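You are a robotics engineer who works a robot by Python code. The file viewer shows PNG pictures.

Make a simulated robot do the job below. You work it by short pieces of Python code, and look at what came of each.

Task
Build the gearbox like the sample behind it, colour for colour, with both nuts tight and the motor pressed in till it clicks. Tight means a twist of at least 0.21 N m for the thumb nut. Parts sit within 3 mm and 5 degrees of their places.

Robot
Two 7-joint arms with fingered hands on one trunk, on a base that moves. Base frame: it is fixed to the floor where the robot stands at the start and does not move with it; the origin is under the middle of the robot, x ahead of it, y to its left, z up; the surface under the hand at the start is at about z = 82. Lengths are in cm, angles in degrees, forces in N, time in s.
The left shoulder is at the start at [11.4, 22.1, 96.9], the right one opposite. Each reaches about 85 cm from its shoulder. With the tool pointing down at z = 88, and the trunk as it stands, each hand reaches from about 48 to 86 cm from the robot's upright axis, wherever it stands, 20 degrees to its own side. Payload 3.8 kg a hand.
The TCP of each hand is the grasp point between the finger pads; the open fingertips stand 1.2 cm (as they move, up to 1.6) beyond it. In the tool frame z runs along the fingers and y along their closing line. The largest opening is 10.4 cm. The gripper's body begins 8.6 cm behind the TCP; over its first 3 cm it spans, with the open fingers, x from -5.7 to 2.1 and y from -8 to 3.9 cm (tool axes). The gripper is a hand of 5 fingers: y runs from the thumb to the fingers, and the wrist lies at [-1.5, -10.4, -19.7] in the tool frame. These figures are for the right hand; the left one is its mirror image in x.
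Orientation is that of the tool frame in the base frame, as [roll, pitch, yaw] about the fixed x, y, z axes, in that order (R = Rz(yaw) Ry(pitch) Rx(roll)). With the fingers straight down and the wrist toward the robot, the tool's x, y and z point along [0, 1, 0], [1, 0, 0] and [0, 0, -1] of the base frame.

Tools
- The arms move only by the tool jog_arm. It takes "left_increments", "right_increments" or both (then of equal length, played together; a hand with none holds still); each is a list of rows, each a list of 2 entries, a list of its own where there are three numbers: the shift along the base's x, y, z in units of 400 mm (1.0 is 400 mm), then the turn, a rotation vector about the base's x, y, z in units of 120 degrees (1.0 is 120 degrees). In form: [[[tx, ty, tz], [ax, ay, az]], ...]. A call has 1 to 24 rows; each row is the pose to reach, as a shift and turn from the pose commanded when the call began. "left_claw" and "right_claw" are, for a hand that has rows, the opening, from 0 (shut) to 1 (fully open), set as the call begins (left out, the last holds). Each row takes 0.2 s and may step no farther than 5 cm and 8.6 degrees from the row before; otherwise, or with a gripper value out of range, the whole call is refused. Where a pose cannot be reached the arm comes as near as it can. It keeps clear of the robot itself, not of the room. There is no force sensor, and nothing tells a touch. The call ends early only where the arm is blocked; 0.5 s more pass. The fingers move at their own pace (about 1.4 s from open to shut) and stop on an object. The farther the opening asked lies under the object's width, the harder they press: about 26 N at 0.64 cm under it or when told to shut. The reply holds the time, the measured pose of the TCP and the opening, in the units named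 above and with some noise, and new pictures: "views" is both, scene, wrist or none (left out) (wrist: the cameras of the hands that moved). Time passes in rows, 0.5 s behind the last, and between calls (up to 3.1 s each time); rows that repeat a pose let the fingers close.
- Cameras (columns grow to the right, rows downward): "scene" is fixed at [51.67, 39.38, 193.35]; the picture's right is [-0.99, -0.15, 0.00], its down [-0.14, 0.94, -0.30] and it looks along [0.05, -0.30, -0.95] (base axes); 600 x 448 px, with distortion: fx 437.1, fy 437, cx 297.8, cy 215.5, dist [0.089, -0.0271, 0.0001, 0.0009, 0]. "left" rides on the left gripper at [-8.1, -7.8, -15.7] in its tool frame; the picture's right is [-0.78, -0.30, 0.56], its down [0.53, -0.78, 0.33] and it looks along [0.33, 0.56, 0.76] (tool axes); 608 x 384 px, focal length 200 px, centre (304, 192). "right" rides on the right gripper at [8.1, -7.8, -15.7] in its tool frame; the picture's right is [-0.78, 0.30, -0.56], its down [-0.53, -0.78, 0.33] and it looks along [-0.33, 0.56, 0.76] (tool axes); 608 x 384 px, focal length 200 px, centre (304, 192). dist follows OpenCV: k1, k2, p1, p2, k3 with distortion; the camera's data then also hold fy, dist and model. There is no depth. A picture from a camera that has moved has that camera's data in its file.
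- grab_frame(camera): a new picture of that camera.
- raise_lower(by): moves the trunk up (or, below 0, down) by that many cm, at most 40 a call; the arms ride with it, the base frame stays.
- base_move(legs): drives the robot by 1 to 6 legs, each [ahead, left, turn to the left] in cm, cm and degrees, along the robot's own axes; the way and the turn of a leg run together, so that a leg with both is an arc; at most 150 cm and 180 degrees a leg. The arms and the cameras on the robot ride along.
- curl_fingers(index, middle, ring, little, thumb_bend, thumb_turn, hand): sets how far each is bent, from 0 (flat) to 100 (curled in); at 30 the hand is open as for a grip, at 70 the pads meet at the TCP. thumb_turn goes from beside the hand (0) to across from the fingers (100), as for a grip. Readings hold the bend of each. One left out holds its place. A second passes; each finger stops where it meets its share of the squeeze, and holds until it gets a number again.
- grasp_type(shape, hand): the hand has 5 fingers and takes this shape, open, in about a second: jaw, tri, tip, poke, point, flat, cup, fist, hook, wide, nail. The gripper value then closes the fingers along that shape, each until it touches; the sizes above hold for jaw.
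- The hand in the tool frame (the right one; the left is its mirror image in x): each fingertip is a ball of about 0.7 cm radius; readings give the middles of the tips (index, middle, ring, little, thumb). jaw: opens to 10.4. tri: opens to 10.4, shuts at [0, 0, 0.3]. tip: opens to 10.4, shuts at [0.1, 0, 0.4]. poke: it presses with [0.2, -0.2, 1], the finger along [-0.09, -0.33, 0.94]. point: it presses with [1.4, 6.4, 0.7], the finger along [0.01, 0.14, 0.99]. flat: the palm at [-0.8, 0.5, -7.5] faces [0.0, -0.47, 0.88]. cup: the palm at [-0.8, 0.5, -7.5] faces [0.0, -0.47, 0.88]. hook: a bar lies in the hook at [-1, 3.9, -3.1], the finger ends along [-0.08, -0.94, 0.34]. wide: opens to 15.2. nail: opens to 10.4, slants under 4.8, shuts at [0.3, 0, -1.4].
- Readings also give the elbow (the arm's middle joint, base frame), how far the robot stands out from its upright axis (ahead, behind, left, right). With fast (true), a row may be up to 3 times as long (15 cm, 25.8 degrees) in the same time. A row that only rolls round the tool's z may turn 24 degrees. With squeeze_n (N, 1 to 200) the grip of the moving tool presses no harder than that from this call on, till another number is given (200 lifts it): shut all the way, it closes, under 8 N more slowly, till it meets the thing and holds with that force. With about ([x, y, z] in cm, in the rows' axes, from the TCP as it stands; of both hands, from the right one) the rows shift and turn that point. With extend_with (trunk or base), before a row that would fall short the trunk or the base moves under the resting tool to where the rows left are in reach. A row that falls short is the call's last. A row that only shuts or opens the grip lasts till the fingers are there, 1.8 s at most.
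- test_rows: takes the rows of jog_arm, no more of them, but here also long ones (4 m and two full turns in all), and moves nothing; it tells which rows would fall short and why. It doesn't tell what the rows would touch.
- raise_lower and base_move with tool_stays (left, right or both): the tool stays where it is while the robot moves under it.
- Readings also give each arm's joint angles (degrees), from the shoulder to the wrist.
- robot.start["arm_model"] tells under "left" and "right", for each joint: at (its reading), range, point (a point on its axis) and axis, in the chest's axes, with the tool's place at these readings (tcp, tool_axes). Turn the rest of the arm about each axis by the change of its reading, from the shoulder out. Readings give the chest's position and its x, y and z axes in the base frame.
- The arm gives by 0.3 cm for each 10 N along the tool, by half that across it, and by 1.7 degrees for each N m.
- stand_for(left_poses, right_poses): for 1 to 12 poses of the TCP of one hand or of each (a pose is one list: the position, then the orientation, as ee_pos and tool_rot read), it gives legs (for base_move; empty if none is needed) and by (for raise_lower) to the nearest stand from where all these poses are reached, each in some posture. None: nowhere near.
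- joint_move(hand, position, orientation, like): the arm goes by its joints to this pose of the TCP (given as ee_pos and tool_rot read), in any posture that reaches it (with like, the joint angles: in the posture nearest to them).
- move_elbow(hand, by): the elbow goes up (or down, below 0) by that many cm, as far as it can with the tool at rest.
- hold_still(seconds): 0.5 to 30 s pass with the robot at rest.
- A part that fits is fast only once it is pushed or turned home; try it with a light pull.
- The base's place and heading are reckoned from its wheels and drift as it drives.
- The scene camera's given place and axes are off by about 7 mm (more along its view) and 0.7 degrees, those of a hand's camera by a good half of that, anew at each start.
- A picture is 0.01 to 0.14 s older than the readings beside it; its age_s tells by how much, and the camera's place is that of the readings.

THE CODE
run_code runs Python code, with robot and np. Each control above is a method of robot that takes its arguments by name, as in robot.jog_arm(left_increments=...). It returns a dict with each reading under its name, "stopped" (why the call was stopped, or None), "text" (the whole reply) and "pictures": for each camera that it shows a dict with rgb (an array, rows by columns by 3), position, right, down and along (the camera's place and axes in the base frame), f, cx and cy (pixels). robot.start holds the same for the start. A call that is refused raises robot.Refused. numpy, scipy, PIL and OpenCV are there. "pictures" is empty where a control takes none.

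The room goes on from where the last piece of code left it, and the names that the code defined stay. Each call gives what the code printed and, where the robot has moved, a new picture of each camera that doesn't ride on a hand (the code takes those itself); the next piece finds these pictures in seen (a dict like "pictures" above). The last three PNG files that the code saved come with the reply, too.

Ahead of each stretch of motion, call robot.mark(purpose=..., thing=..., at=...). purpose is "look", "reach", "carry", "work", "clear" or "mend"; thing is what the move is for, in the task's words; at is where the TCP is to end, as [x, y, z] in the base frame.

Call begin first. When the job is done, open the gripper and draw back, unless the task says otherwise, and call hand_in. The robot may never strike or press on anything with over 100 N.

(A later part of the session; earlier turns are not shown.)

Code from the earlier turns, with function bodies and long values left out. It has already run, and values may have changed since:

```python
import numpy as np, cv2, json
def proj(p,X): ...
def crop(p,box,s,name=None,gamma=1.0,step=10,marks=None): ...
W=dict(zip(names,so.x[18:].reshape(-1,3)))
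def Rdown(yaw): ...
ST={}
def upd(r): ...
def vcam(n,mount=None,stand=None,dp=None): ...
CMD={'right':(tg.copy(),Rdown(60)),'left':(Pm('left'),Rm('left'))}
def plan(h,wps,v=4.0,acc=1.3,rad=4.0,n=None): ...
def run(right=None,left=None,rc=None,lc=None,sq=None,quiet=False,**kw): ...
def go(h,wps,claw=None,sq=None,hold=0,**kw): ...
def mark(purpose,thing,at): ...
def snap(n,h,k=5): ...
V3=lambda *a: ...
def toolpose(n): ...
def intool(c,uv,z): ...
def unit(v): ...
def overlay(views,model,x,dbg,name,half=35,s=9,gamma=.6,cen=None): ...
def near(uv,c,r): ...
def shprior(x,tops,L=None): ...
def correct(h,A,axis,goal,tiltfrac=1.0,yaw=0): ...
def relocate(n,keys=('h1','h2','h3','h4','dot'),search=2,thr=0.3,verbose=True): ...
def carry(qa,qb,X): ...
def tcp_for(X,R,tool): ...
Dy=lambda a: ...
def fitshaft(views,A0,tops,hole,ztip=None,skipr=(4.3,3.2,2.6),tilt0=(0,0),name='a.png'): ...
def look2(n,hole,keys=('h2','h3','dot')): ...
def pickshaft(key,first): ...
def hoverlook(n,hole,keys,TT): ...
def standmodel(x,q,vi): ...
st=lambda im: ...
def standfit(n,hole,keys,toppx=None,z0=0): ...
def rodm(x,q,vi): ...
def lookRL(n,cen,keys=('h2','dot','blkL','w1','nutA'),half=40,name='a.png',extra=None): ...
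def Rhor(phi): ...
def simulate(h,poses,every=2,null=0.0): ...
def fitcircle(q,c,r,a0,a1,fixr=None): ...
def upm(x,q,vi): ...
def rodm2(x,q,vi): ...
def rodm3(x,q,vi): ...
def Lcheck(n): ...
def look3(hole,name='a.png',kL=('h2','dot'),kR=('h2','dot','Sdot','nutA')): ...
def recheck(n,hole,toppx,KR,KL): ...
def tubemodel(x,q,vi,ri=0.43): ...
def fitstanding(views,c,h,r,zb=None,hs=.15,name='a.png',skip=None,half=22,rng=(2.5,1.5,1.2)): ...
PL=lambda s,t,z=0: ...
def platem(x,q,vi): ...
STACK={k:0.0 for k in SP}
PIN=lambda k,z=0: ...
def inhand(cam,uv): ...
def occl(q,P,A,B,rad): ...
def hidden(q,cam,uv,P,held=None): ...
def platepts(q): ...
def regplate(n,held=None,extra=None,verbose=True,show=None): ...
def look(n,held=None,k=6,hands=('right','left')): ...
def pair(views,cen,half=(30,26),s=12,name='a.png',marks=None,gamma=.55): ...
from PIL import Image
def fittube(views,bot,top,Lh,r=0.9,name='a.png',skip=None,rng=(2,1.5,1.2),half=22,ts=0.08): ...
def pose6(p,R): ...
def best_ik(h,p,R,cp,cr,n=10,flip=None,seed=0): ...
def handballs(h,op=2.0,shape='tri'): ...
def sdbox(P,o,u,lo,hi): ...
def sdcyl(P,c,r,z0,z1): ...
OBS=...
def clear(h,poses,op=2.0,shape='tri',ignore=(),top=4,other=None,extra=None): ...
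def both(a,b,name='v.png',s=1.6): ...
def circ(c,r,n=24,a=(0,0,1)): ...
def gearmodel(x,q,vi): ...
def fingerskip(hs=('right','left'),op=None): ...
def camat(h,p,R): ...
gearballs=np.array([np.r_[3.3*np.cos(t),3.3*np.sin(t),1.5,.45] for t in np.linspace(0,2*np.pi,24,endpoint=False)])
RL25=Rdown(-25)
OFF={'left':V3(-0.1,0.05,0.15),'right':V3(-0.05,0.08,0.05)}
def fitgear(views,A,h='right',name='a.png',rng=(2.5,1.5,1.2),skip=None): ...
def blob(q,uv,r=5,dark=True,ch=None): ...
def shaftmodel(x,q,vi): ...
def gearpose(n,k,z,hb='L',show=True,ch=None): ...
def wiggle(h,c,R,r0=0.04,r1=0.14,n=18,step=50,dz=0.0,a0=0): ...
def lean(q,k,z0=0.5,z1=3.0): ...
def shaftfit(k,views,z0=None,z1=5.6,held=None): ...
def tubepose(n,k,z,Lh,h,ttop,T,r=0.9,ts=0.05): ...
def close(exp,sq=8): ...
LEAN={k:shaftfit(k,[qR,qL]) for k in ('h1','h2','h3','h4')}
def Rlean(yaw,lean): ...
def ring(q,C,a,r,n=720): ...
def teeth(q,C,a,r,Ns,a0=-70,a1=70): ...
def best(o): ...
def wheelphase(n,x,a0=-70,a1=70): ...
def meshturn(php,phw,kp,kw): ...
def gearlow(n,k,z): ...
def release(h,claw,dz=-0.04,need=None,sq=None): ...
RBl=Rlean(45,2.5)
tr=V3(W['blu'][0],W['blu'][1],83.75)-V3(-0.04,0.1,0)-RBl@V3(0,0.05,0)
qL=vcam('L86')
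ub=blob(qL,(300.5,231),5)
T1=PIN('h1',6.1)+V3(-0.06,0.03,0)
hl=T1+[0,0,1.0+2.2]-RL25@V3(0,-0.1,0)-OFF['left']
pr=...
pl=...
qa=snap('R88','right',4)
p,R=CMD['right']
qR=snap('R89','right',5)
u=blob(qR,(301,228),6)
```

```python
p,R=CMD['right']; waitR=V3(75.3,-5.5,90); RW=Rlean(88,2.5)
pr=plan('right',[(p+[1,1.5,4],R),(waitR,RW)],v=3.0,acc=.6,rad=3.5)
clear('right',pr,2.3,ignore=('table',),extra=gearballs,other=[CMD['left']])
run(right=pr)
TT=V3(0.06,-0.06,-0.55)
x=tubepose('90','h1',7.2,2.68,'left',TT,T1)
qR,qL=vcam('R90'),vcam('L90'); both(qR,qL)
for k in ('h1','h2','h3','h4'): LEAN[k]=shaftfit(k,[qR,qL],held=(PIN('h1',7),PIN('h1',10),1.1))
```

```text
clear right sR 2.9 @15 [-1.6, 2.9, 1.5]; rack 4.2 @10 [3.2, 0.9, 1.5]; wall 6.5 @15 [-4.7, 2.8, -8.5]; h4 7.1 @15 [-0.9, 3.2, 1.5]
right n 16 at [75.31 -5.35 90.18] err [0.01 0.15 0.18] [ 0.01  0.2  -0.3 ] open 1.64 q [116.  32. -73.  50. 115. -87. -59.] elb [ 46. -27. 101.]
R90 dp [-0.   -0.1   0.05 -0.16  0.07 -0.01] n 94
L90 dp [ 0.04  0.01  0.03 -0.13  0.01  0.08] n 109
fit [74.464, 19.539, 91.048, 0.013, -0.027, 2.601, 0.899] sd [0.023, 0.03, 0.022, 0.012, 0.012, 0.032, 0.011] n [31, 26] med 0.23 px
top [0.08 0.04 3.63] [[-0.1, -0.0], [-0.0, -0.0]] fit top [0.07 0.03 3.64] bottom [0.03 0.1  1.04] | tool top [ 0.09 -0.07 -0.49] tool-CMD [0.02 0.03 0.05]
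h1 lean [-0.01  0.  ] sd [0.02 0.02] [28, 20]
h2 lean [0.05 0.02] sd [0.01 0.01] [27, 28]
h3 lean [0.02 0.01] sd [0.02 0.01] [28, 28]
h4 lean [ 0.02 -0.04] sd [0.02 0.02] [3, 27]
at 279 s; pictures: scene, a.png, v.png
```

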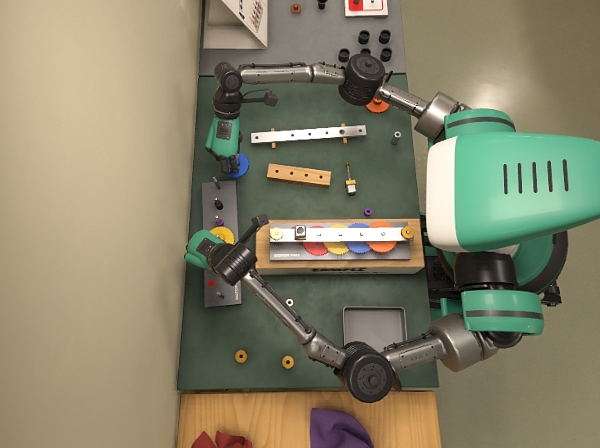

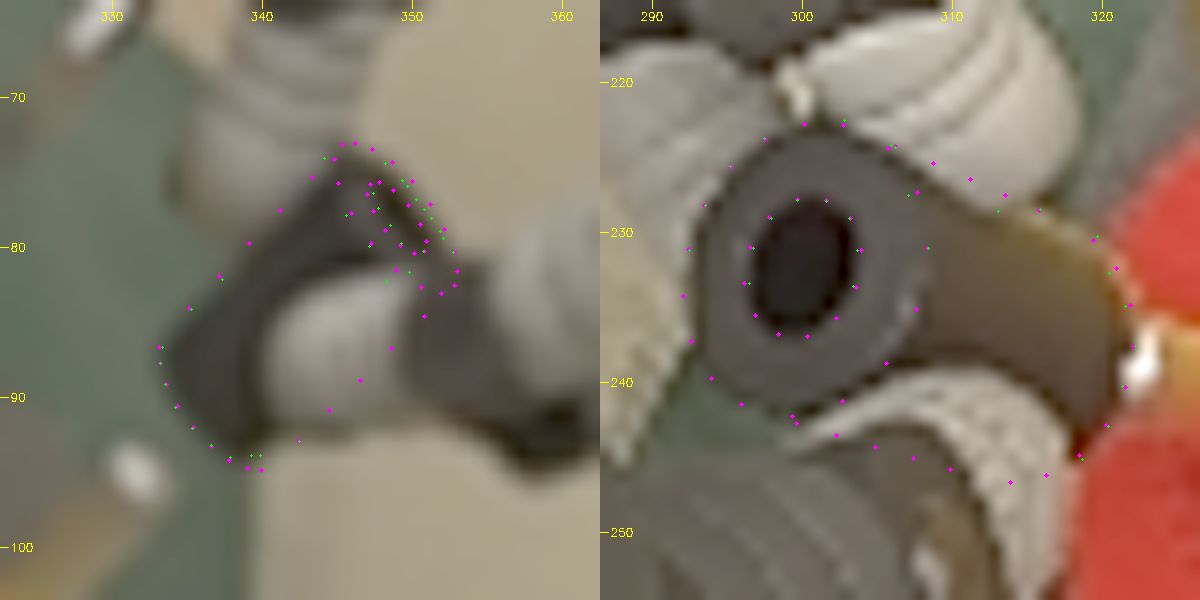

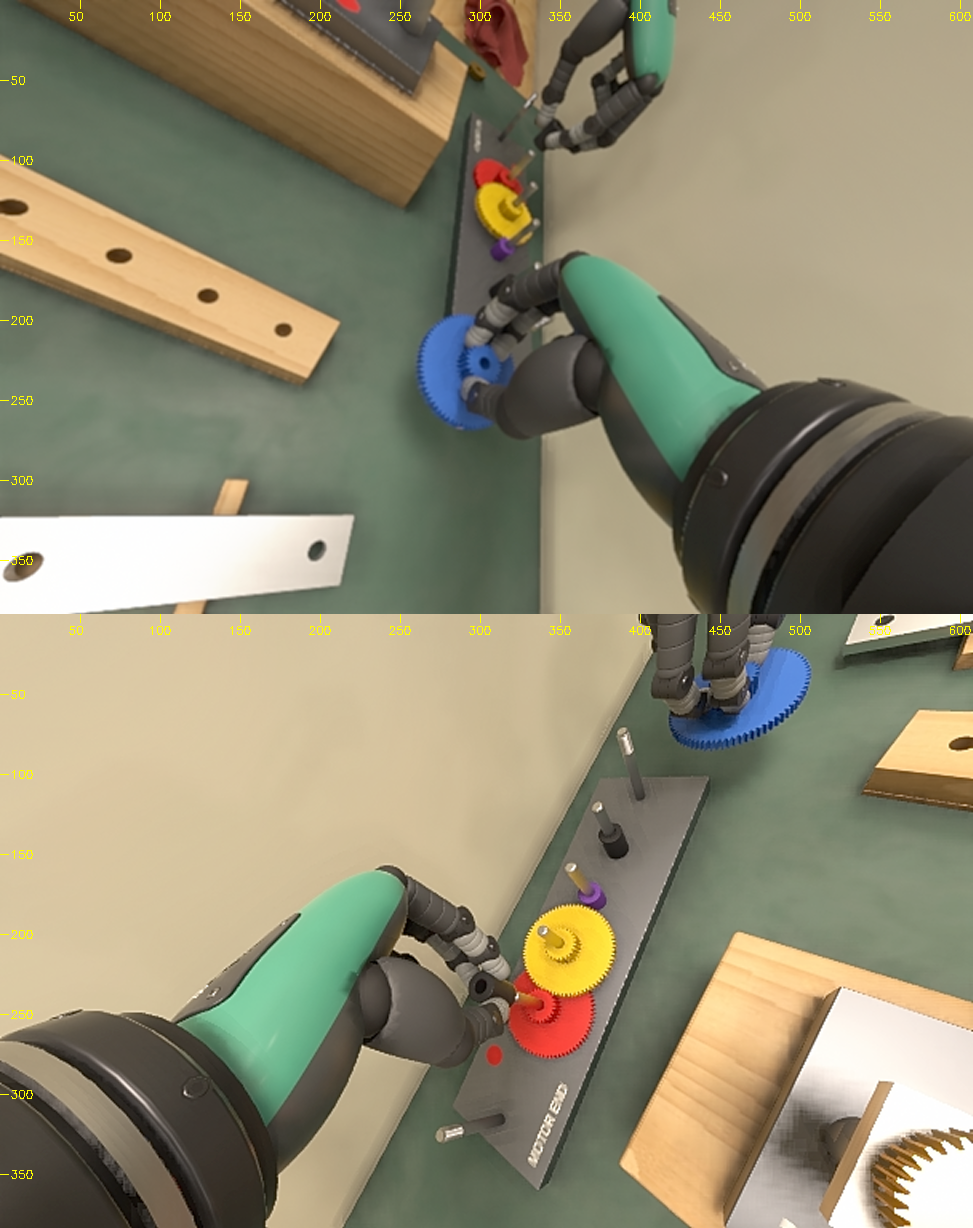

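```python
T1=PIN('h1',6.1)+V3(-0.03,0.01,0)
def approach(h,A,axis,T,gap=0.15,tf=0.6,yaw=0):
    p,R=correct(h,A,unit(axis),T+[0,0,gap],tiltfrac=tf,yaw=yaw); dz=CMD[h][0][2]-p[2]; print('move',p-CMD[h][0])
    fr=(0.85,0.5,0.18,0) if dz<1.3 else (0.9,0.68,0.42,0.18,0.05,0)
    run(**{h:[(p+[0,0,dz*f],R) for f in fr]})
mark('carry','black spacer',PIN('h1',4.15))
approach('left',x[:3],[x[3],x[4],1],T1)
x=tubepose('91','h1',6.3,2.66,'left',TT,T1)
```

```text
move [-0.02 -0.09 -0.89]
left n 4 at [74.51 19.29 92.29] err [0.01 0.05 0.09] [-0.01  0.11  0.2 ] open 0.82 q [115.  26. -71.  69.  80. -74.  10.] elb [ 39.  40. 100.]
R91 dp [-0.03 -0.07  0.01 -0.11  0.12  0.05] n 93
L91 dp [ 0.06 -0.04  0.02 -0.07  0.06  0.08] n 106
fit [74.403, 19.35, 90.157, 0.002, 0.006, 2.631, 0.894] sd [0.027, 0.023, 0.023, 0.013, 0.01, 0.03, 0.011] n [30, 26] med 0.24 px
top [-0.05 -0.04  2.74] [[0.2, 0.1], [0.1, 0.0]] fit top [-0.05 -0.05  2.78] bottom [-0.06 -0.06  0.15] | tool top [ 0.09 -0.08 -0.47] tool-CMD [-0.05  0.01  0.08]
at 280 s; pictures: scene, a.png
```

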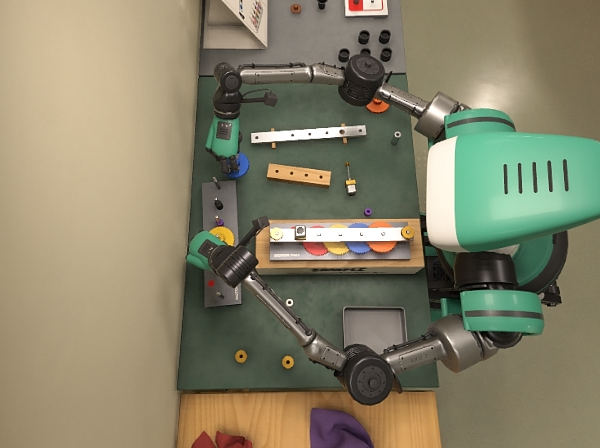

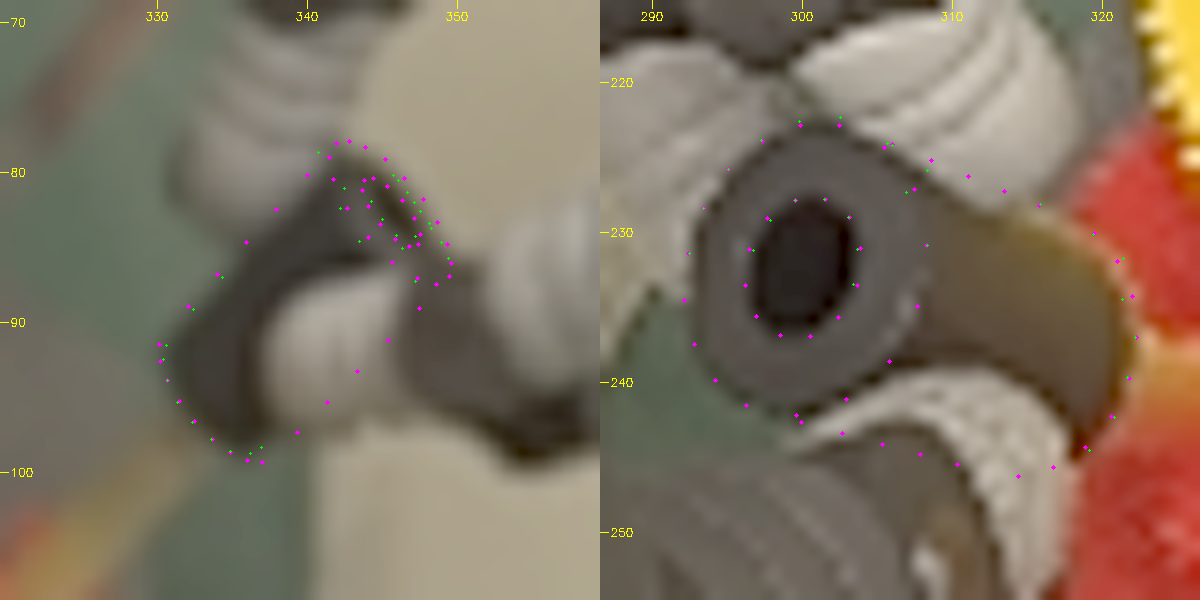

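```python
def starton(h,d,depth=0.65):
    p,R=CMD[h]; d=V3(d[0],d[1],0)
    run(**{h:[(p+d+[0,0,-0.06],R),(p+d+[0,0,-0.22],R),(p+d+[0,0,-(0.22+depth)/2],R),(p+d+[0,0,-depth],R)]})
starton('left',(0.04,0.04))
x=tubepose('92','h1',5.6,2.66,'left',TT,T1)
```

```text
left n 4 at [74.37 19.33 91.52] err [-0.17  0.05 -0.03] [-0.01  0.11  0.2 ] open 0.82 q [115.  27. -71.  69.  80. -73.  10.] elb [ 38.  40. 100.]
R92 dp [-0.02 -0.06  0.01 -0.1   0.11  0.06] n 87
L92 dp [ 0.02  0.01  0.04  0.01 -0.01  0.13] n 104
fit [74.397, 19.419, 89.435, 0.005, 0.002, 2.643, 0.889] sd [0.026, 0.023, 0.023, 0.013, 0.009, 0.028, 0.011] n [28, 26] med 0.21 px
top [0.03 0.05 1.94] [[0.0, 0.0], [0.0, 0.0]] fit top [-0.05  0.01  2.07] bottom [-0.06  0.   -0.57] | tool top [ 0.13 -0.04 -0.41] tool-CMD [-0.07  0.04 -0.02]
at 282 s; pictures: scene, a.png
```

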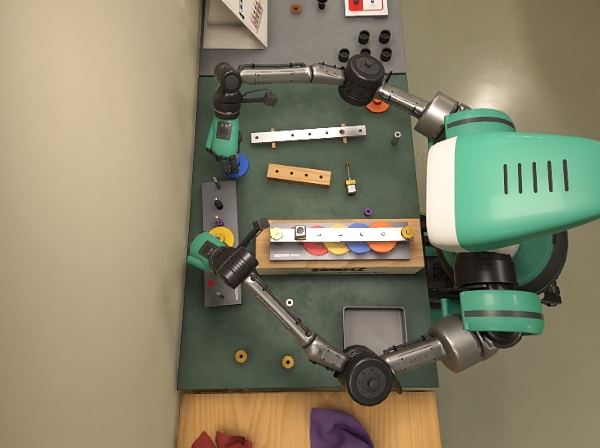

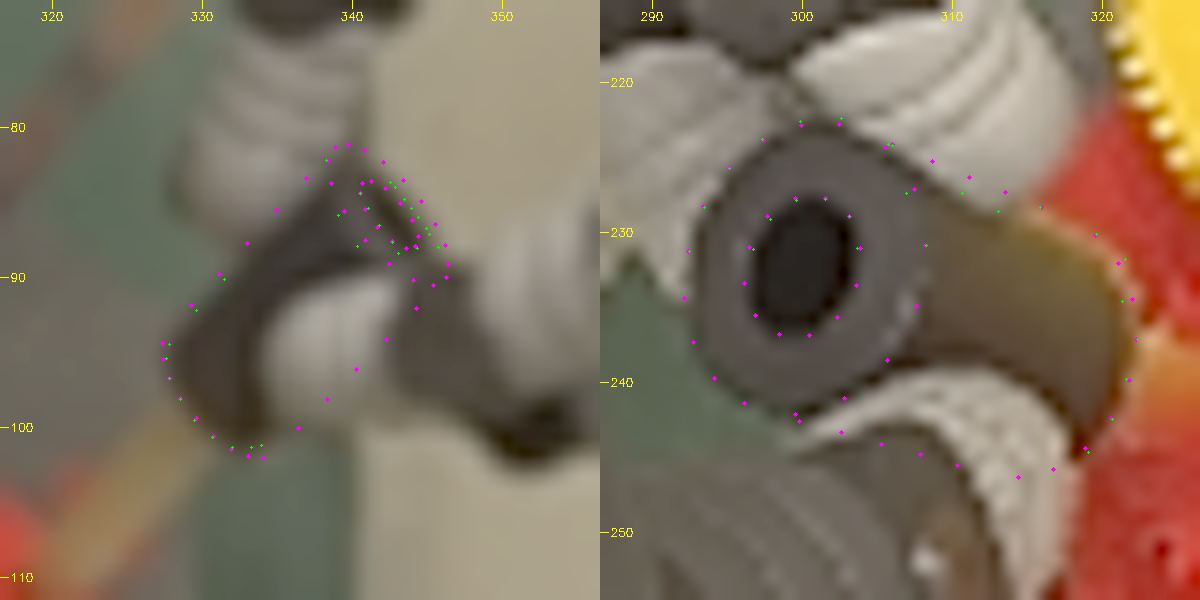

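```python
p,R=CMD['left']
go('left',[(p+[0.06,-0.01,-3.5],R)],v=1.3,acc=.45)
qR,qL=look('93',held=(PIN('h1',2),PIN('h1',4.6),1.2))
pair([qR,qL],PIN('h1',3.3),half=(26,26),s=12,name='b.png',marks=np.vstack([circ(PIN('h1',1.95),.9,16),circ(PIN('h1',4.62),.9,16)]),gamma=.7)
print(toolpose('L93')[0]-CMD['left'][0])
x=fitstanding([vcam('L45'),vcam('L62'),vcam('L49')],W['w2'],0.85,0.9,name='a.png',half=18)
```

```text
left n 6 at [74.61 19.37 88.16] err [0.01 0.1  0.11] [-0.01  0.11  0.2 ] open 0.82 q [111.  28. -72.  72.  78. -70.  11.] elb [38. 41. 98.]
R93 dp [-0.01 -0.06  0.03 -0.07  0.08  0.06] n 56
L93 dp [ 0.05  0.02 -0.12  0.02  0.07  0.24] n 106
[0.01 0.03 0.11]
fit [55.736, 27.173, 81.928, -0.0, -0.0, 0.829, 0.899] sd [0.004, 0.007, 0.025, 0.002, 0.002, 0.026, 0.004] n [46, 48, 48] med 0.22 px
at 284 s; pictures: scene, b.png, a.png
```

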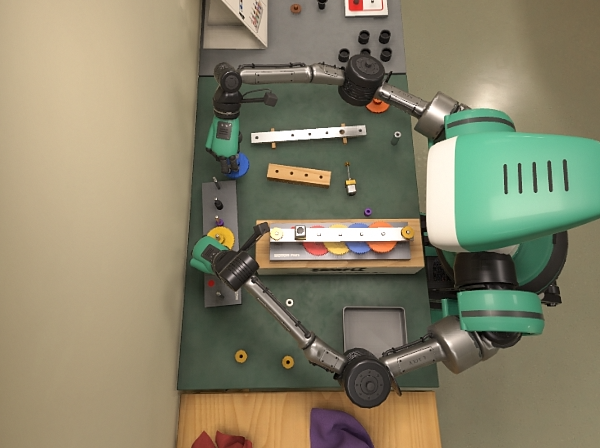

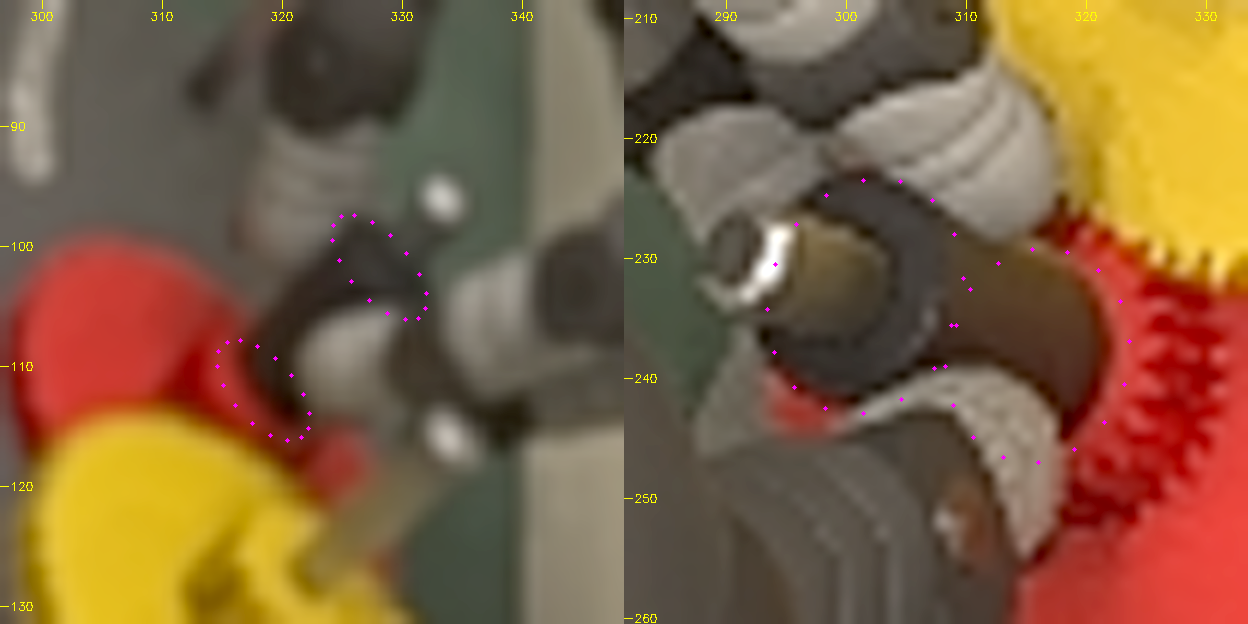

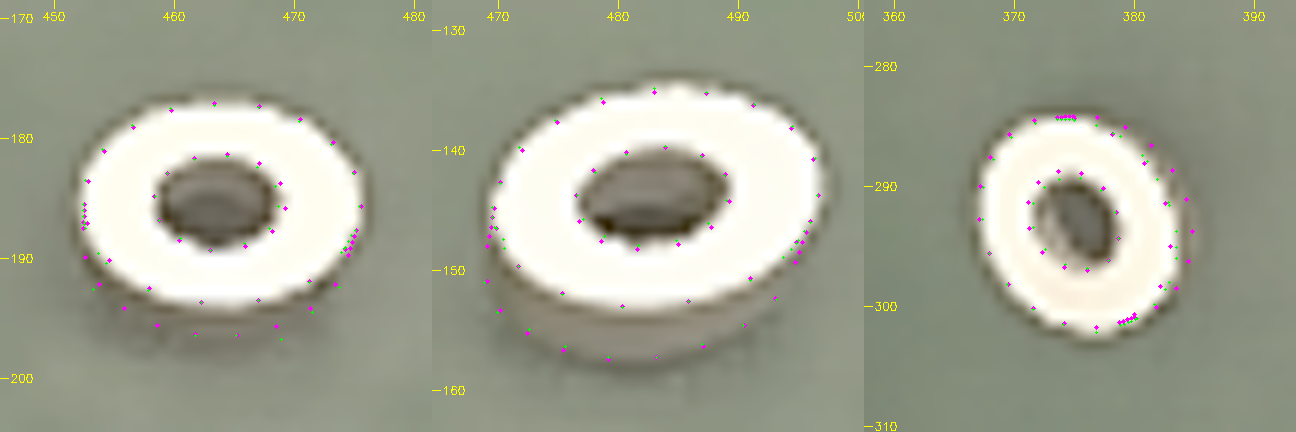

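```python
p,R=CMD['left']
mark('clear','black spacer',p+[0,0,6])
release('left',0.31,-0.13)
STACK['h1']=4.62
RL30=Rlean(-30,1.0); OFF['left']=V3(-0.03,0.05,0.1)
tl=V3(55.74,27.17,82.92)-OFF['left']*[1,1,0]-RL30@V3(0,-0.05,0)
pl=plan('left',[(p+[0,0,6],R),(V3(64,29,95),Rdown(-28)),(tl+[0,0,8],RL30),(tl+[0,0,3],RL30),(tl,RL30)],v=3.8,acc=.9,rad=3)
u=blob(vcam('R92'),(302,227),6); GTOP=intool('R',u,0.12); print(u,GTOP)
T3=PIN('h3',6.1)+V3(0.0,0.02,0); RG=Rlean(33,2.5)
hr=T3+[0,0,1.0+1.95]-RG@GTOP-V3(-0.06,0.1,0.12)
pr=[CMD['right']]*2+plan('right',[(V3(75.3,-4.5,95.4),Rlean(78,2.5)),(V3(hr[0],hr[1],95.4),RG),(hr,RG)],v=3.0,acc=.55,rad=2.0)
print(len(pl),len(pr))
clear('left',pl,3.3,ignore=('table','w2'),other=pr,top=6); clear('right',pr,2.3,ignore=('table',),extra=gearballs,top=5); clear('right',[(PIN('h3',1.77+2.05),RG)],4.2,ignore=('table','h3'))
```

```text
left n 1 at [74.56 19.37 88.13] err [-0.04  0.1   0.21] [-0.01  0.11  0.2 ] open 1.06 q [111.  28. -72.  72.  78. -70.  11.] elb [38. 41. 98.]
wait 3.11
[302.67 226.56] [-0.18  0.33  0.12]
15 19
  clear left h1 1.1 @0 [-0.0, -2.3, 0.3]; h2 1.8 @0 [-0.7, 3.2, -1.6]; sbar 2.6 @0 [-8.5, -8.5, -16.7]; block 3.0 @11 [-1.0, 4.1, -4.0]; wall 3.2 @0 [4.7, 2.8, -8.5]; sL 4.1 @6 [1.0, 2.3, 0.4]
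  clear right h4 1.4 @18 [-3.2, -0.9, 1.5]; h2 1.5 @18 [3.2, 0.9, 1.5]; h3 2.3 @18 [0.7, 1.8, 0.4]; sR 2.5 @10 [-3.3, 0.0, 1.5]; wall 3.7 @17 [-4.7, 2.8, -8.5]
  clear right sbar 2.2 @0 [8.5, -8.5, -16.7]; h2 2.9 @0 [0.7, 2.8, 0.4]; h4 3.0 @0 [-4.4, 1.0, -5.5]; wall 3.4 @0 [-4.7, 2.8, -8.5]
at 285 s; pictures: scene
```

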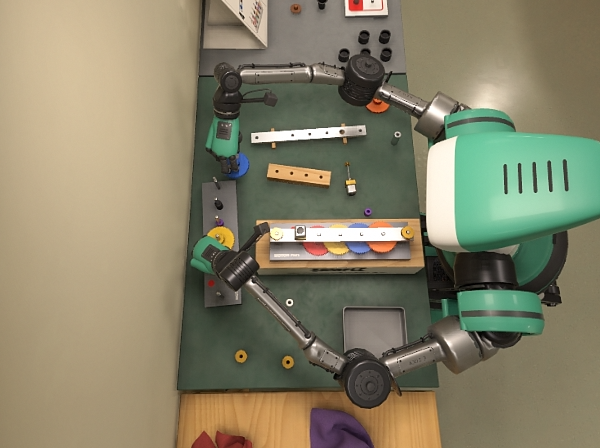

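```python
mark('reach','white spacer (left hand); blue gear to its shaft (right hand)',tl)
run(left=pl,right=pr)
qL=snap('L94','left',5)
u=blob(qL,(307,231.5),5); print(u,intool('L',u,0.35),toolpose('L94')[0],toolpose('L94')[0]-CMD['left'][0],ST['right_opening'])
crop(qL,(268,190,348,270),7,'a.png',0.8)
```

```text
right n 19 at [76.47  9.87 92.87] err [-0.01 -0.13 -0.07] [ 0.05 -0.08  0.1 ] open 1.88 q [128.  22. -92.  67.  88. -64.  23.] elb [ 47. -22. 105.]
left n 19 at [55.72 27.09 83.35] err [-0.09 -0.01  0.43] [0.14 0.04 0.1 ] open 3.05 q [ 99.  69. -67. 122.  83. -65.  15.] elb [22. 54. 96.]
[306.77 232.84] [-0.13 -0.07  0.35] [55.85 27.1  83.21] [0.03 0.01 0.29] 1.88
at 289 s; pictures: scene, a.png
```

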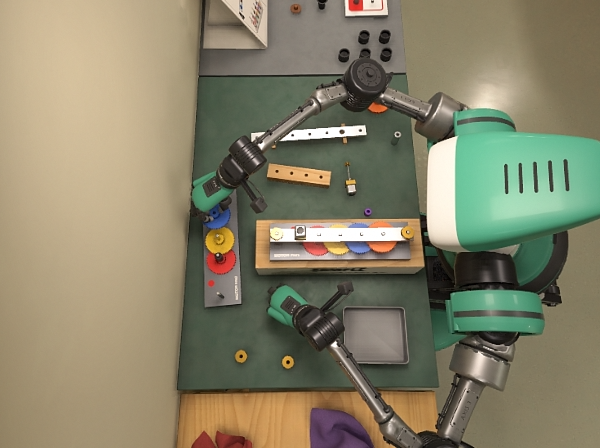

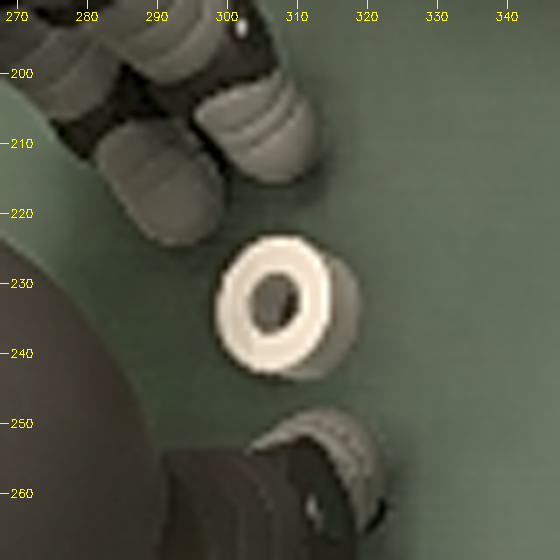

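```python
p,R=CMD['left']
run(left=[(p+[0,0,0.03],R)]*3,lc=0,sq=6)
print(ST['left_opening'],ST['left_fingertips'])
```

```text
left n 3 at [55.69 27.08 83.38] err [-0.12 -0.02  0.43] [ 0.09 -0.05 -0.  ] open 0.33 q [ 99.  69. -67. 122.  83. -65.  15.] elb [22. 54. 96.]
0.33 [[-0.87, 0.29, 0.45], [0.8, 1.06, 0.34], [2.49, -0.66, -6.2], [3.63, -0.69, -6.86], [-0.07, -1.61, 0.45]]
at 292 s; pictures: scene
```

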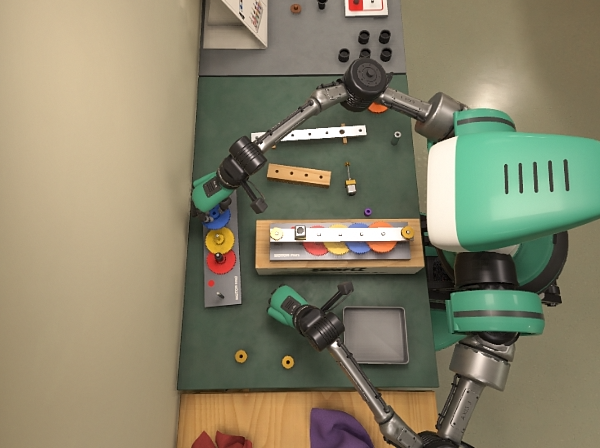

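```python
qa=snap('L95','left',3)
p,R=CMD['left']; OBS.pop('w2',None)
mark('carry','white spacer',V3(69,31,94))
go('left',[(p+[0,0,2.6],R)],v=.7,acc=.2)
print(ST['left_opening'],ST['left_fingertips'])
qL=snap('L96','left',4)
Image.fromarray(np.hstack([crop(qa,(278,200,338,260),9,None,0.9),crop(qL,(278,200,338,260),9,None,0.9)])).save('a.png')
for p_,yw in ((V3(70,36.5,88),-60),(V3(70,33,93.5),-60),(V3(68,34.5,87),-55),(V3(67,30,90),-50),(V3(72,26,94),-55)):
    q=camat('left',p_,Rdown(yw)); X=np.array([PIN('h3',6.05),PIN('h3',9),PIN('h4',9)]); d=q['position']-X[0]; dr=camat('right',*CMD['right'])['position']-X[0]
    print(p_,yw,'dist %.0f ang %.0f'%(np.linalg.norm(d),np.degrees(np.arccos(unit(d)@unit(dr)))),proj(q,X).round().tolist(),inhand('L',proj(q,X)))
    clear('left',[(p_,Rdown(yw))],1.8,ignore=('table',),other=[CMD['right']])
```

```text
left n 8 at [55.63 27.05 85.52] err [-0.18 -0.05 -0.03] [ 0.  0. -0.] open 0.24 q [101.  68. -65. 121.  85. -68.  15.] elb [22. 54. 96.]
0.24 [[-0.97, 0.43, 0.34], [0.88, 1.07, 0.54], [2.47, -0.52, -6.28], [3.59, -0.75, -6.89], [-0.07, -1.61, 0.45]]
[70.  36.5 88. ] -60 dist 36 ang 50 [[282.0, 48.0], [268.0, 29.0], [268.0, 11.0]] [False False False]
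  clear left sL 3.2 @0 [-1.0, 3.8, -4.0]; wall 4.4 @0 [4.7, 2.8, -8.5]; nutA 5.0 @0 [-0.0, -1.6, 0.3]; block 12.1 @0 [-1.0, 3.8, -4.0]
[70.  33.  93.5] -60 dist 36 ang 40 [[300.0, 93.0], [289.0, 79.0], [288.0, 60.0]] [False False False]
  clear left sL 3.0 @0 [-0.7, 1.6, 0.4]; wall 5.0 @0 [4.7, 2.8, -8.5]; block 10.8 @0 [-0.7, 1.9, -0.3]; nutA 11.0 @0 [-0.0, -1.6, 0.3]
[68.  34.5 87. ] -55 dist 35 ang 47 [[277.0, 48.0], [262.0, 27.0], [265.0, 7.0]] [False False False]
  clear left sL 2.3 @0 [1.0, 3.8, -4.0]; nutA 4.7 @0 [-0.0, -1.6, 0.3]; wall 6.6 @0 [4.7, 2.8, -8.5]; block 9.6 @0 [-1.0, 3.8, -4.0]
[67. 30. 90.] -50 dist 33 ang 38 [[288.0, 83.0], [275.0, 67.0], [279.0, 43.0]] [False False False]
  clear left sL 1.7 @0 [1.0, 2.5, -1.6]; block 6.2 @0 [-0.9, 3.3, -3.2]; wall 8.3 @0 [4.7, 2.8, -8.5]; h1 8.7 @0 [-1.0, 3.8, -4.0]
[72. 26. 94.] -55 dist 31 ang 30 [[314.0, 123.0], [303.0, 110.0], [303.0, 85.0]] [False False False]
  clear left sL 2.3 @0 [-0.0, -1.6, 0.3]; wall 4.1 @0 [4.7, 2.8, -8.5]; h1 5.5 @0 [-0.7, 1.6, 0.4]; block 7.8 @0 [-0.7, 1.6, 0.4]
at 294 s; pictures: scene, a.png
```

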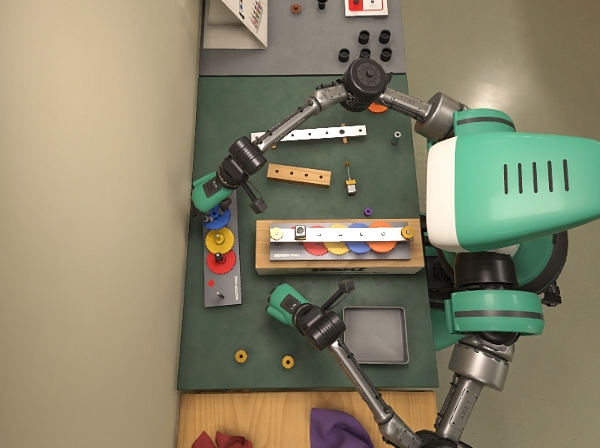

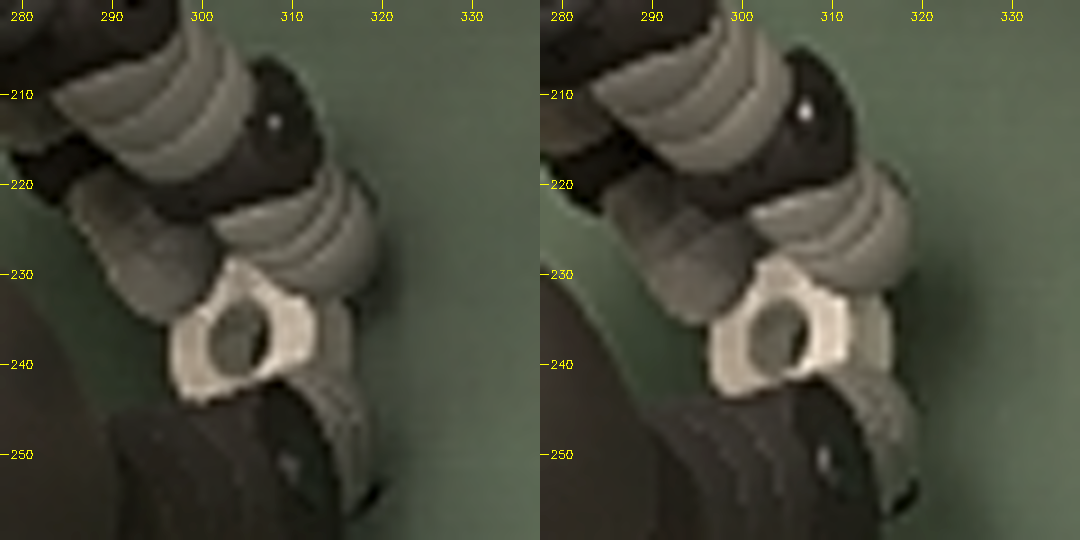

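```python
p,R=CMD['left']; waitL=V3(68.3,33.3,90); RWL=Rlean(-55,1)
pl=plan('left',[(p+[1.5,1.5,3.5],R),(waitL,RWL)],v=2.8,acc=.6,rad=3)
clear('left',pl,1.8,ignore=('table',))
run(left=pl)
x=gearpose('97','h3',7.0); print(x[:3]-T3,*lean(vcam('L97'),'h3',2.2,4.5))
```

```text
clear left sL 2.4 @11 [1.0, 2.9, -2.4]; block 3.3 @0 [-1.0, 3.8, -4.0]; splate 4.6 @0 [-1.0, 3.8, -4.0]; tubeL 6.4 @0 [-0.0, -3.5, -4.6]
left n 12 at [68.14 33.21 90.26] err [-0.16 -0.09  0.26] [-0.14  0.02  0.2 ] open 0.34 q [108.  44. -62.  69. 102. -83. -37.] elb [33. 48. 97.]
R97 dp [ 0.01  0.01  0.06 -0.13 -0.   -0.05] n 103
L97 dp [-0.01 -0.05  0.05  0.03  0.05  0.13] n 53
fit [76.81, 10.059, 90.86, 0.014, -0.006, 3.661, 0.616, 1.24, 1.925] sd [0.014, 0.011, 0.024, 0.006, 0.006, 0.011, 0.042, 0.018, 0.021] n [44, 51] med 0.14 px
top [ 0.03 -0.09  2.81] [[-0.1, 0.1], [-0.1, 0.0]] bottom [ 0.01 -0.05  0.9 ] | in tool top [-0.23  0.28  0.21] bottom [-0.19  0.21  2.12] tool-CMD [-0.02  0.06  0.03]
[ 0.01 -0.07  0.85] [0.79 0.62 0.  ] [ 0.02 -0.01  0.42] [0.04 0.03 0.01]
at 297 s; pictures: scene, a.png
```

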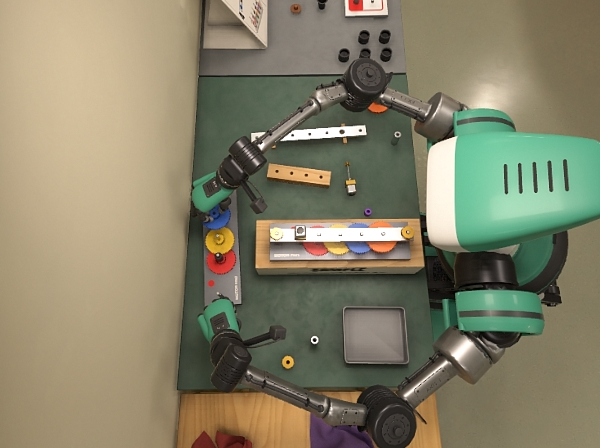

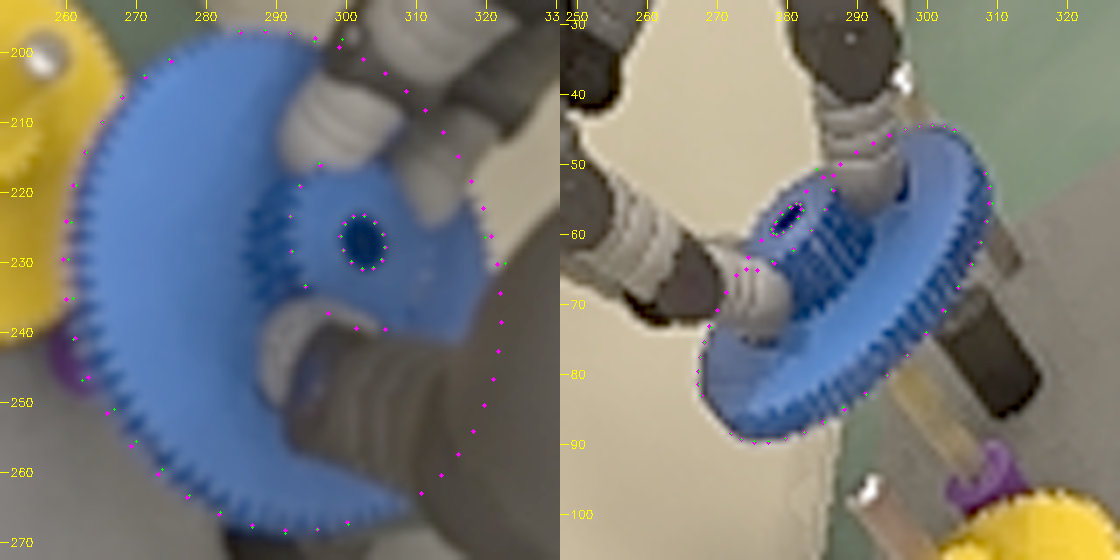

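```python
GTOP=V3(-0.22,0.28,0.2)
ph=[]
for n in ('R97','L97','L90','L91','L93','R90'):
    o=teeth(vcam(n),PIN('h2',2.84),V3(0,0,1),1.2,[24],-90,90)[0]; print(n,o); ph.append(o)
for w in ((-70,70),(-100,0),(0,90)): print(w,wheelphase('R97',x,*w))
```

```text
R97 (24, np.float64(6.150583265673694), np.float64(-0.9432911063506517))
L97 (24, np.float64(11.405940517672793), np.float64(-0.7483970063460785))
L90 (24, np.float64(36.76310416566151), np.float64(-0.6631495362748511))
L91 (24, np.float64(33.419463855934794), np.float64(-0.32360001046500547))
L93 (24, np.float64(44.10973131977276), np.float64(0.16037888436479045))
R90 (24, np.float64(0.4190346997333386), np.float64(-0.7383909796997384))
(-70, 70) (np.float64(5.8414332271594285), np.float64(-1.6028107748044698))
(-100, 0) (np.float64(5.557802193647403), np.float64(-1.1160364835754515))
(0, 90) (np.float64(4.331165244214575), np.float64(-2.302326324462612))
at 297 s; pictures: none, as the robot has not moved
```

```python
yt=meshturn(-0.5,-1.1,'h2','h3'); print(yt)
mark('carry','blue gear',PIN('h3',3.85))
approach('right',x[:3],[x[3],x[4],1],T3+[0.01,0,0],gap=0.2,tf=0.5,yaw=yt)
x=gearpose('98','h3',6.3); print(x[:3]-T3)
```

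```text
2.344670688808179
move [-0.02  0.06 -0.65]
right n 4 at [76.52 10.16 92.29] err [0.06 0.1  0.  ] [ 0.23 -0.02 -0.14] open 1.65 q [127.  22. -91.  68.  88. -62.  21.] elb [ 47. -22. 105.]
R98 dp [ 0.05  0.02 -0.04 -0.14  0.09  0.05] n 103
L98 dp [-0.01 -0.05  0.08  0.03  0.07  0.12] n 51
fit [76.838, 10.162, 90.21, 0.01, -0.016, 3.661, 0.64, 1.253, 1.944] sd [0.016, 0.012, 0.025, 0.007, 0.006, 0.012, 0.046, 0.02, 0.023] n [44, 51] med 0.17 px
top [0.05 0.   2.21] [[-0.0, 0.0], [-0.0, 0.0]] bottom [0.04 0.06 0.25] | in tool top [-0.25  0.29  0.22] bottom [-0.19  0.22  2.17] tool-CMD [-0.01  0.08  0.08]
[0.04 0.04 0.2 ]
at 298 s; pictures: scene, a.png
```

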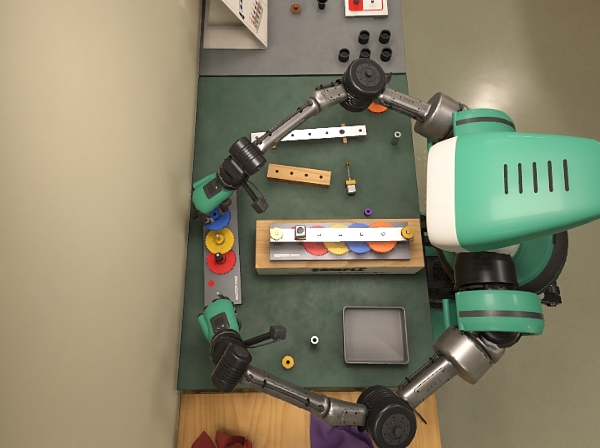

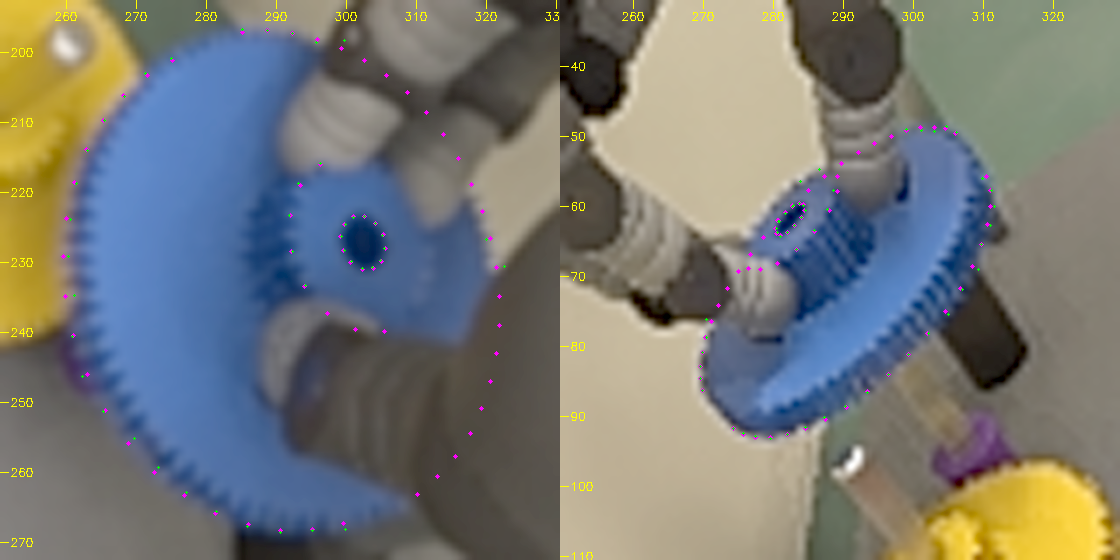

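```python
starton('right',(-0.02,-0.04),0.55)
x=gearpose('99','h3',5.8); print(x[:3]-T3)
```

```text
right n 4 at [76.47 10.13 91.76] err [0.03 0.11 0.02] [ 0.23 -0.02 -0.14] open 1.74 q [127.  22. -91.  68.  88. -62.  22.] elb [ 47. -22. 105.]
R99 dp [ 0.06 -0.01  0.01 -0.1   0.06  0.09] n 103
L99 dp [-0.01 -0.06  0.07 -0.    0.04  0.14] n 50
fit [76.864, 10.133, 89.7, -0.004, 0.0, 3.665, 0.635, 1.23, 1.916] sd [0.016, 0.012, 0.026, 0.007, 0.006, 0.012, 0.05, 0.02, 0.023] n [41, 50] med 0.16 px
top [0.05 0.   1.66] [[-0.0, 0.0], [-0.0, 0.0]] bottom [ 0.07  0.03 -0.26] | in tool top [-0.22  0.33  0.22] bottom [-0.2   0.26  2.13] tool-CMD [-0.    0.08  0.07]
[ 0.07  0.01 -0.31]
at 299 s; pictures: scene, a.png
```

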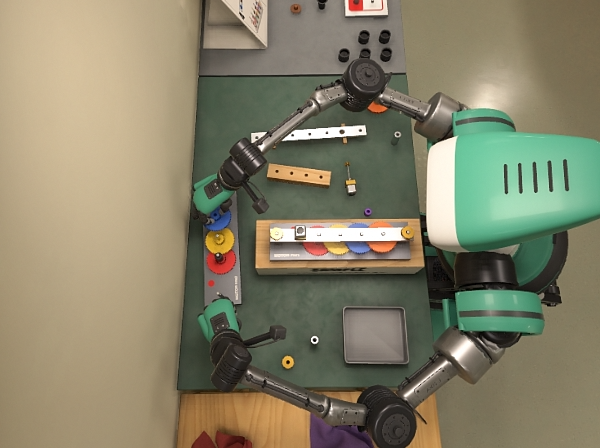

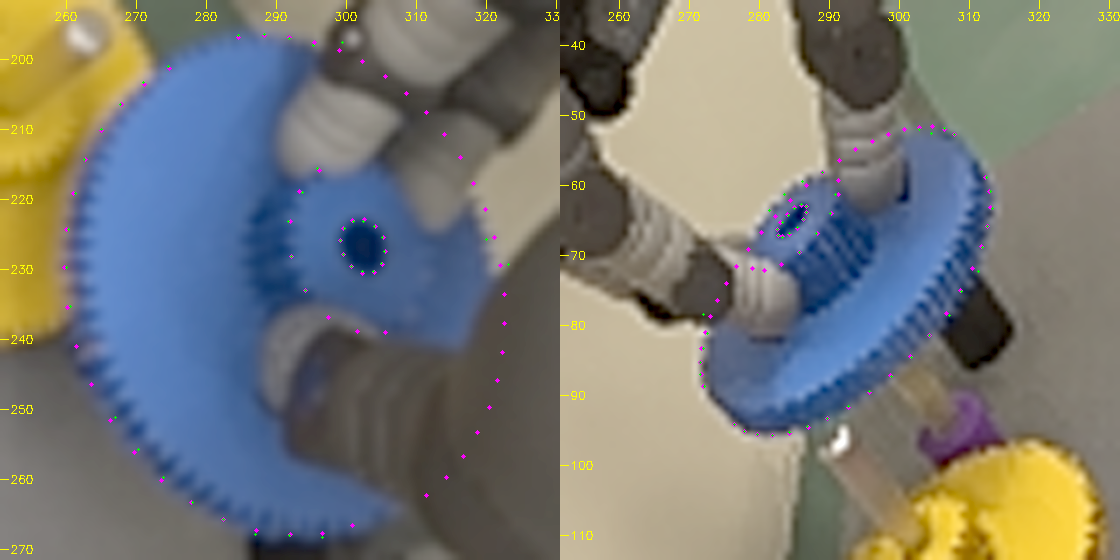

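```python
yt=meshturn(-0.5,wheelphase('R99',x,-100,0)[1],'h2','h3'); print(yt)
p,R=CMD['right']
pn,Rn=correct('right',x[:3],V3(0,0,1),PIN('h3',2.58)+[0.02,0.0,0],yaw=yt if abs(yt)>0.3 else 0); print(pn-p)
go('right',[(V3(pn[0],pn[1],p[2]-1.6),Rn),(pn,Rn)],v=1.0,acc=.25,rad=1)
x=gearlow('100','h3',2.6)
```

```text
-0.15119107571283763
[-0.05 -0.03 -3.21]
right n 8 at [76.34  9.97 88.67] err [-0.05 -0.02  0.14] [ 0.23 -0.02 -0.14] open 1.74 q [124.  24. -92.  72.  85. -59.  24.] elb [ 47. -23. 104.]
R100 dp [ 0.02 -0.01 -0.11 -0.14  0.05  0.04] n 102
L100 dp [-0.   -0.06  0.05  0.01  0.04  0.14] n 49
fit [76.691, 10.105, 86.544, 0.008, -0.012] sd [0.014, 0.011, 0.016, 0.005, 0.006] n [27, 37] med 0.17 px
bottom [-0.11 -0.    2.64] in tool [-0.16  0.24  2.14] tool-CMD [-0.08  0.05  0.14]
at 301 s; pictures: scene, a.png
```

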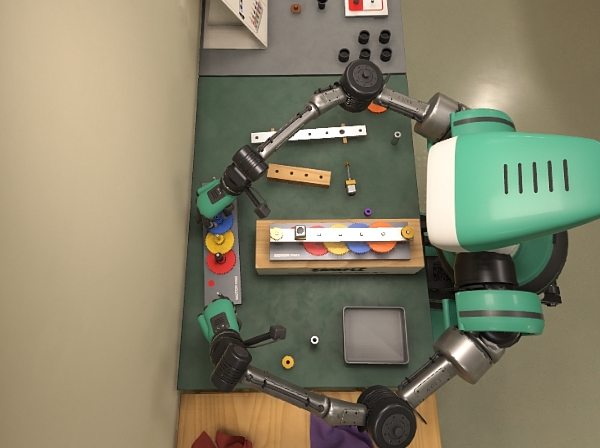

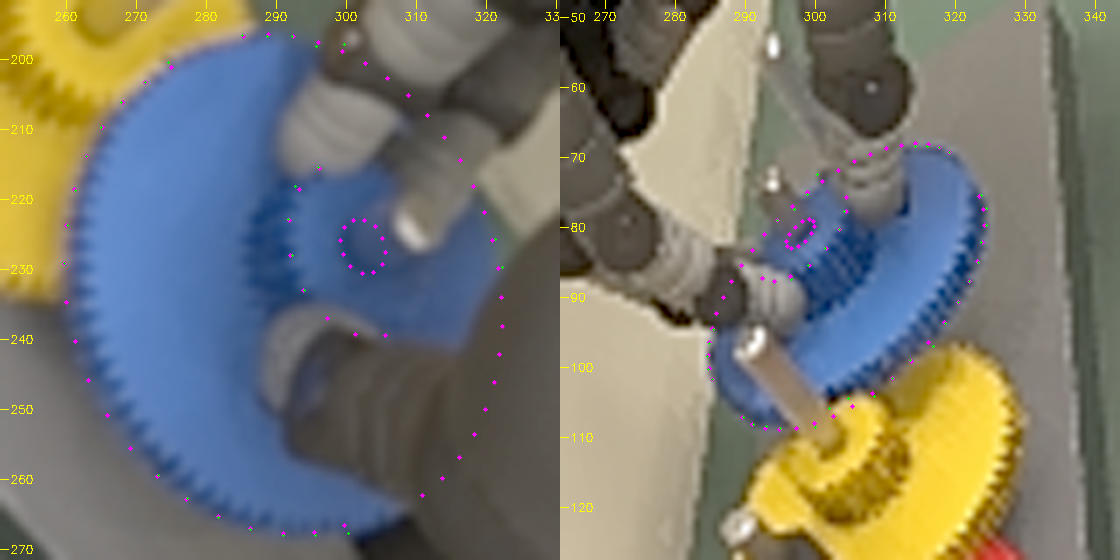

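```python
p,R=CMD['right']
run(right=[(p+[0.08*z/.8,0,-z],R) for z in (0.2,0.45,0.67,0.8)])
x=gearlow('101','h3',1.85)
```

```text
right n 4 at [76.54 10.11 87.66] err [ 0.07  0.12 -0.07] [ 0.23 -0.02 -0.14] open 1.74 q [123.  24. -92.  72.  84. -59.  24.] elb [ 47. -23. 103.]
R101 dp [-0.03 -0.11  0.03 -0.04  0.01 -0.  ] n 102
L101 dp [-0.   -0.06  0.05 -0.    0.03  0.15] n 48
fit [76.86, 10.13, 85.737, -0.001, -0.01] sd [0.016, 0.012, 0.019, 0.006, 0.006] n [28, 36] med 0.19 px
bottom [0.06 0.02 1.83] in tool [-0.2   0.25  2.12] tool-CMD [-0.03  0.11  0.11]
at 302 s; pictures: scene, a.png
```

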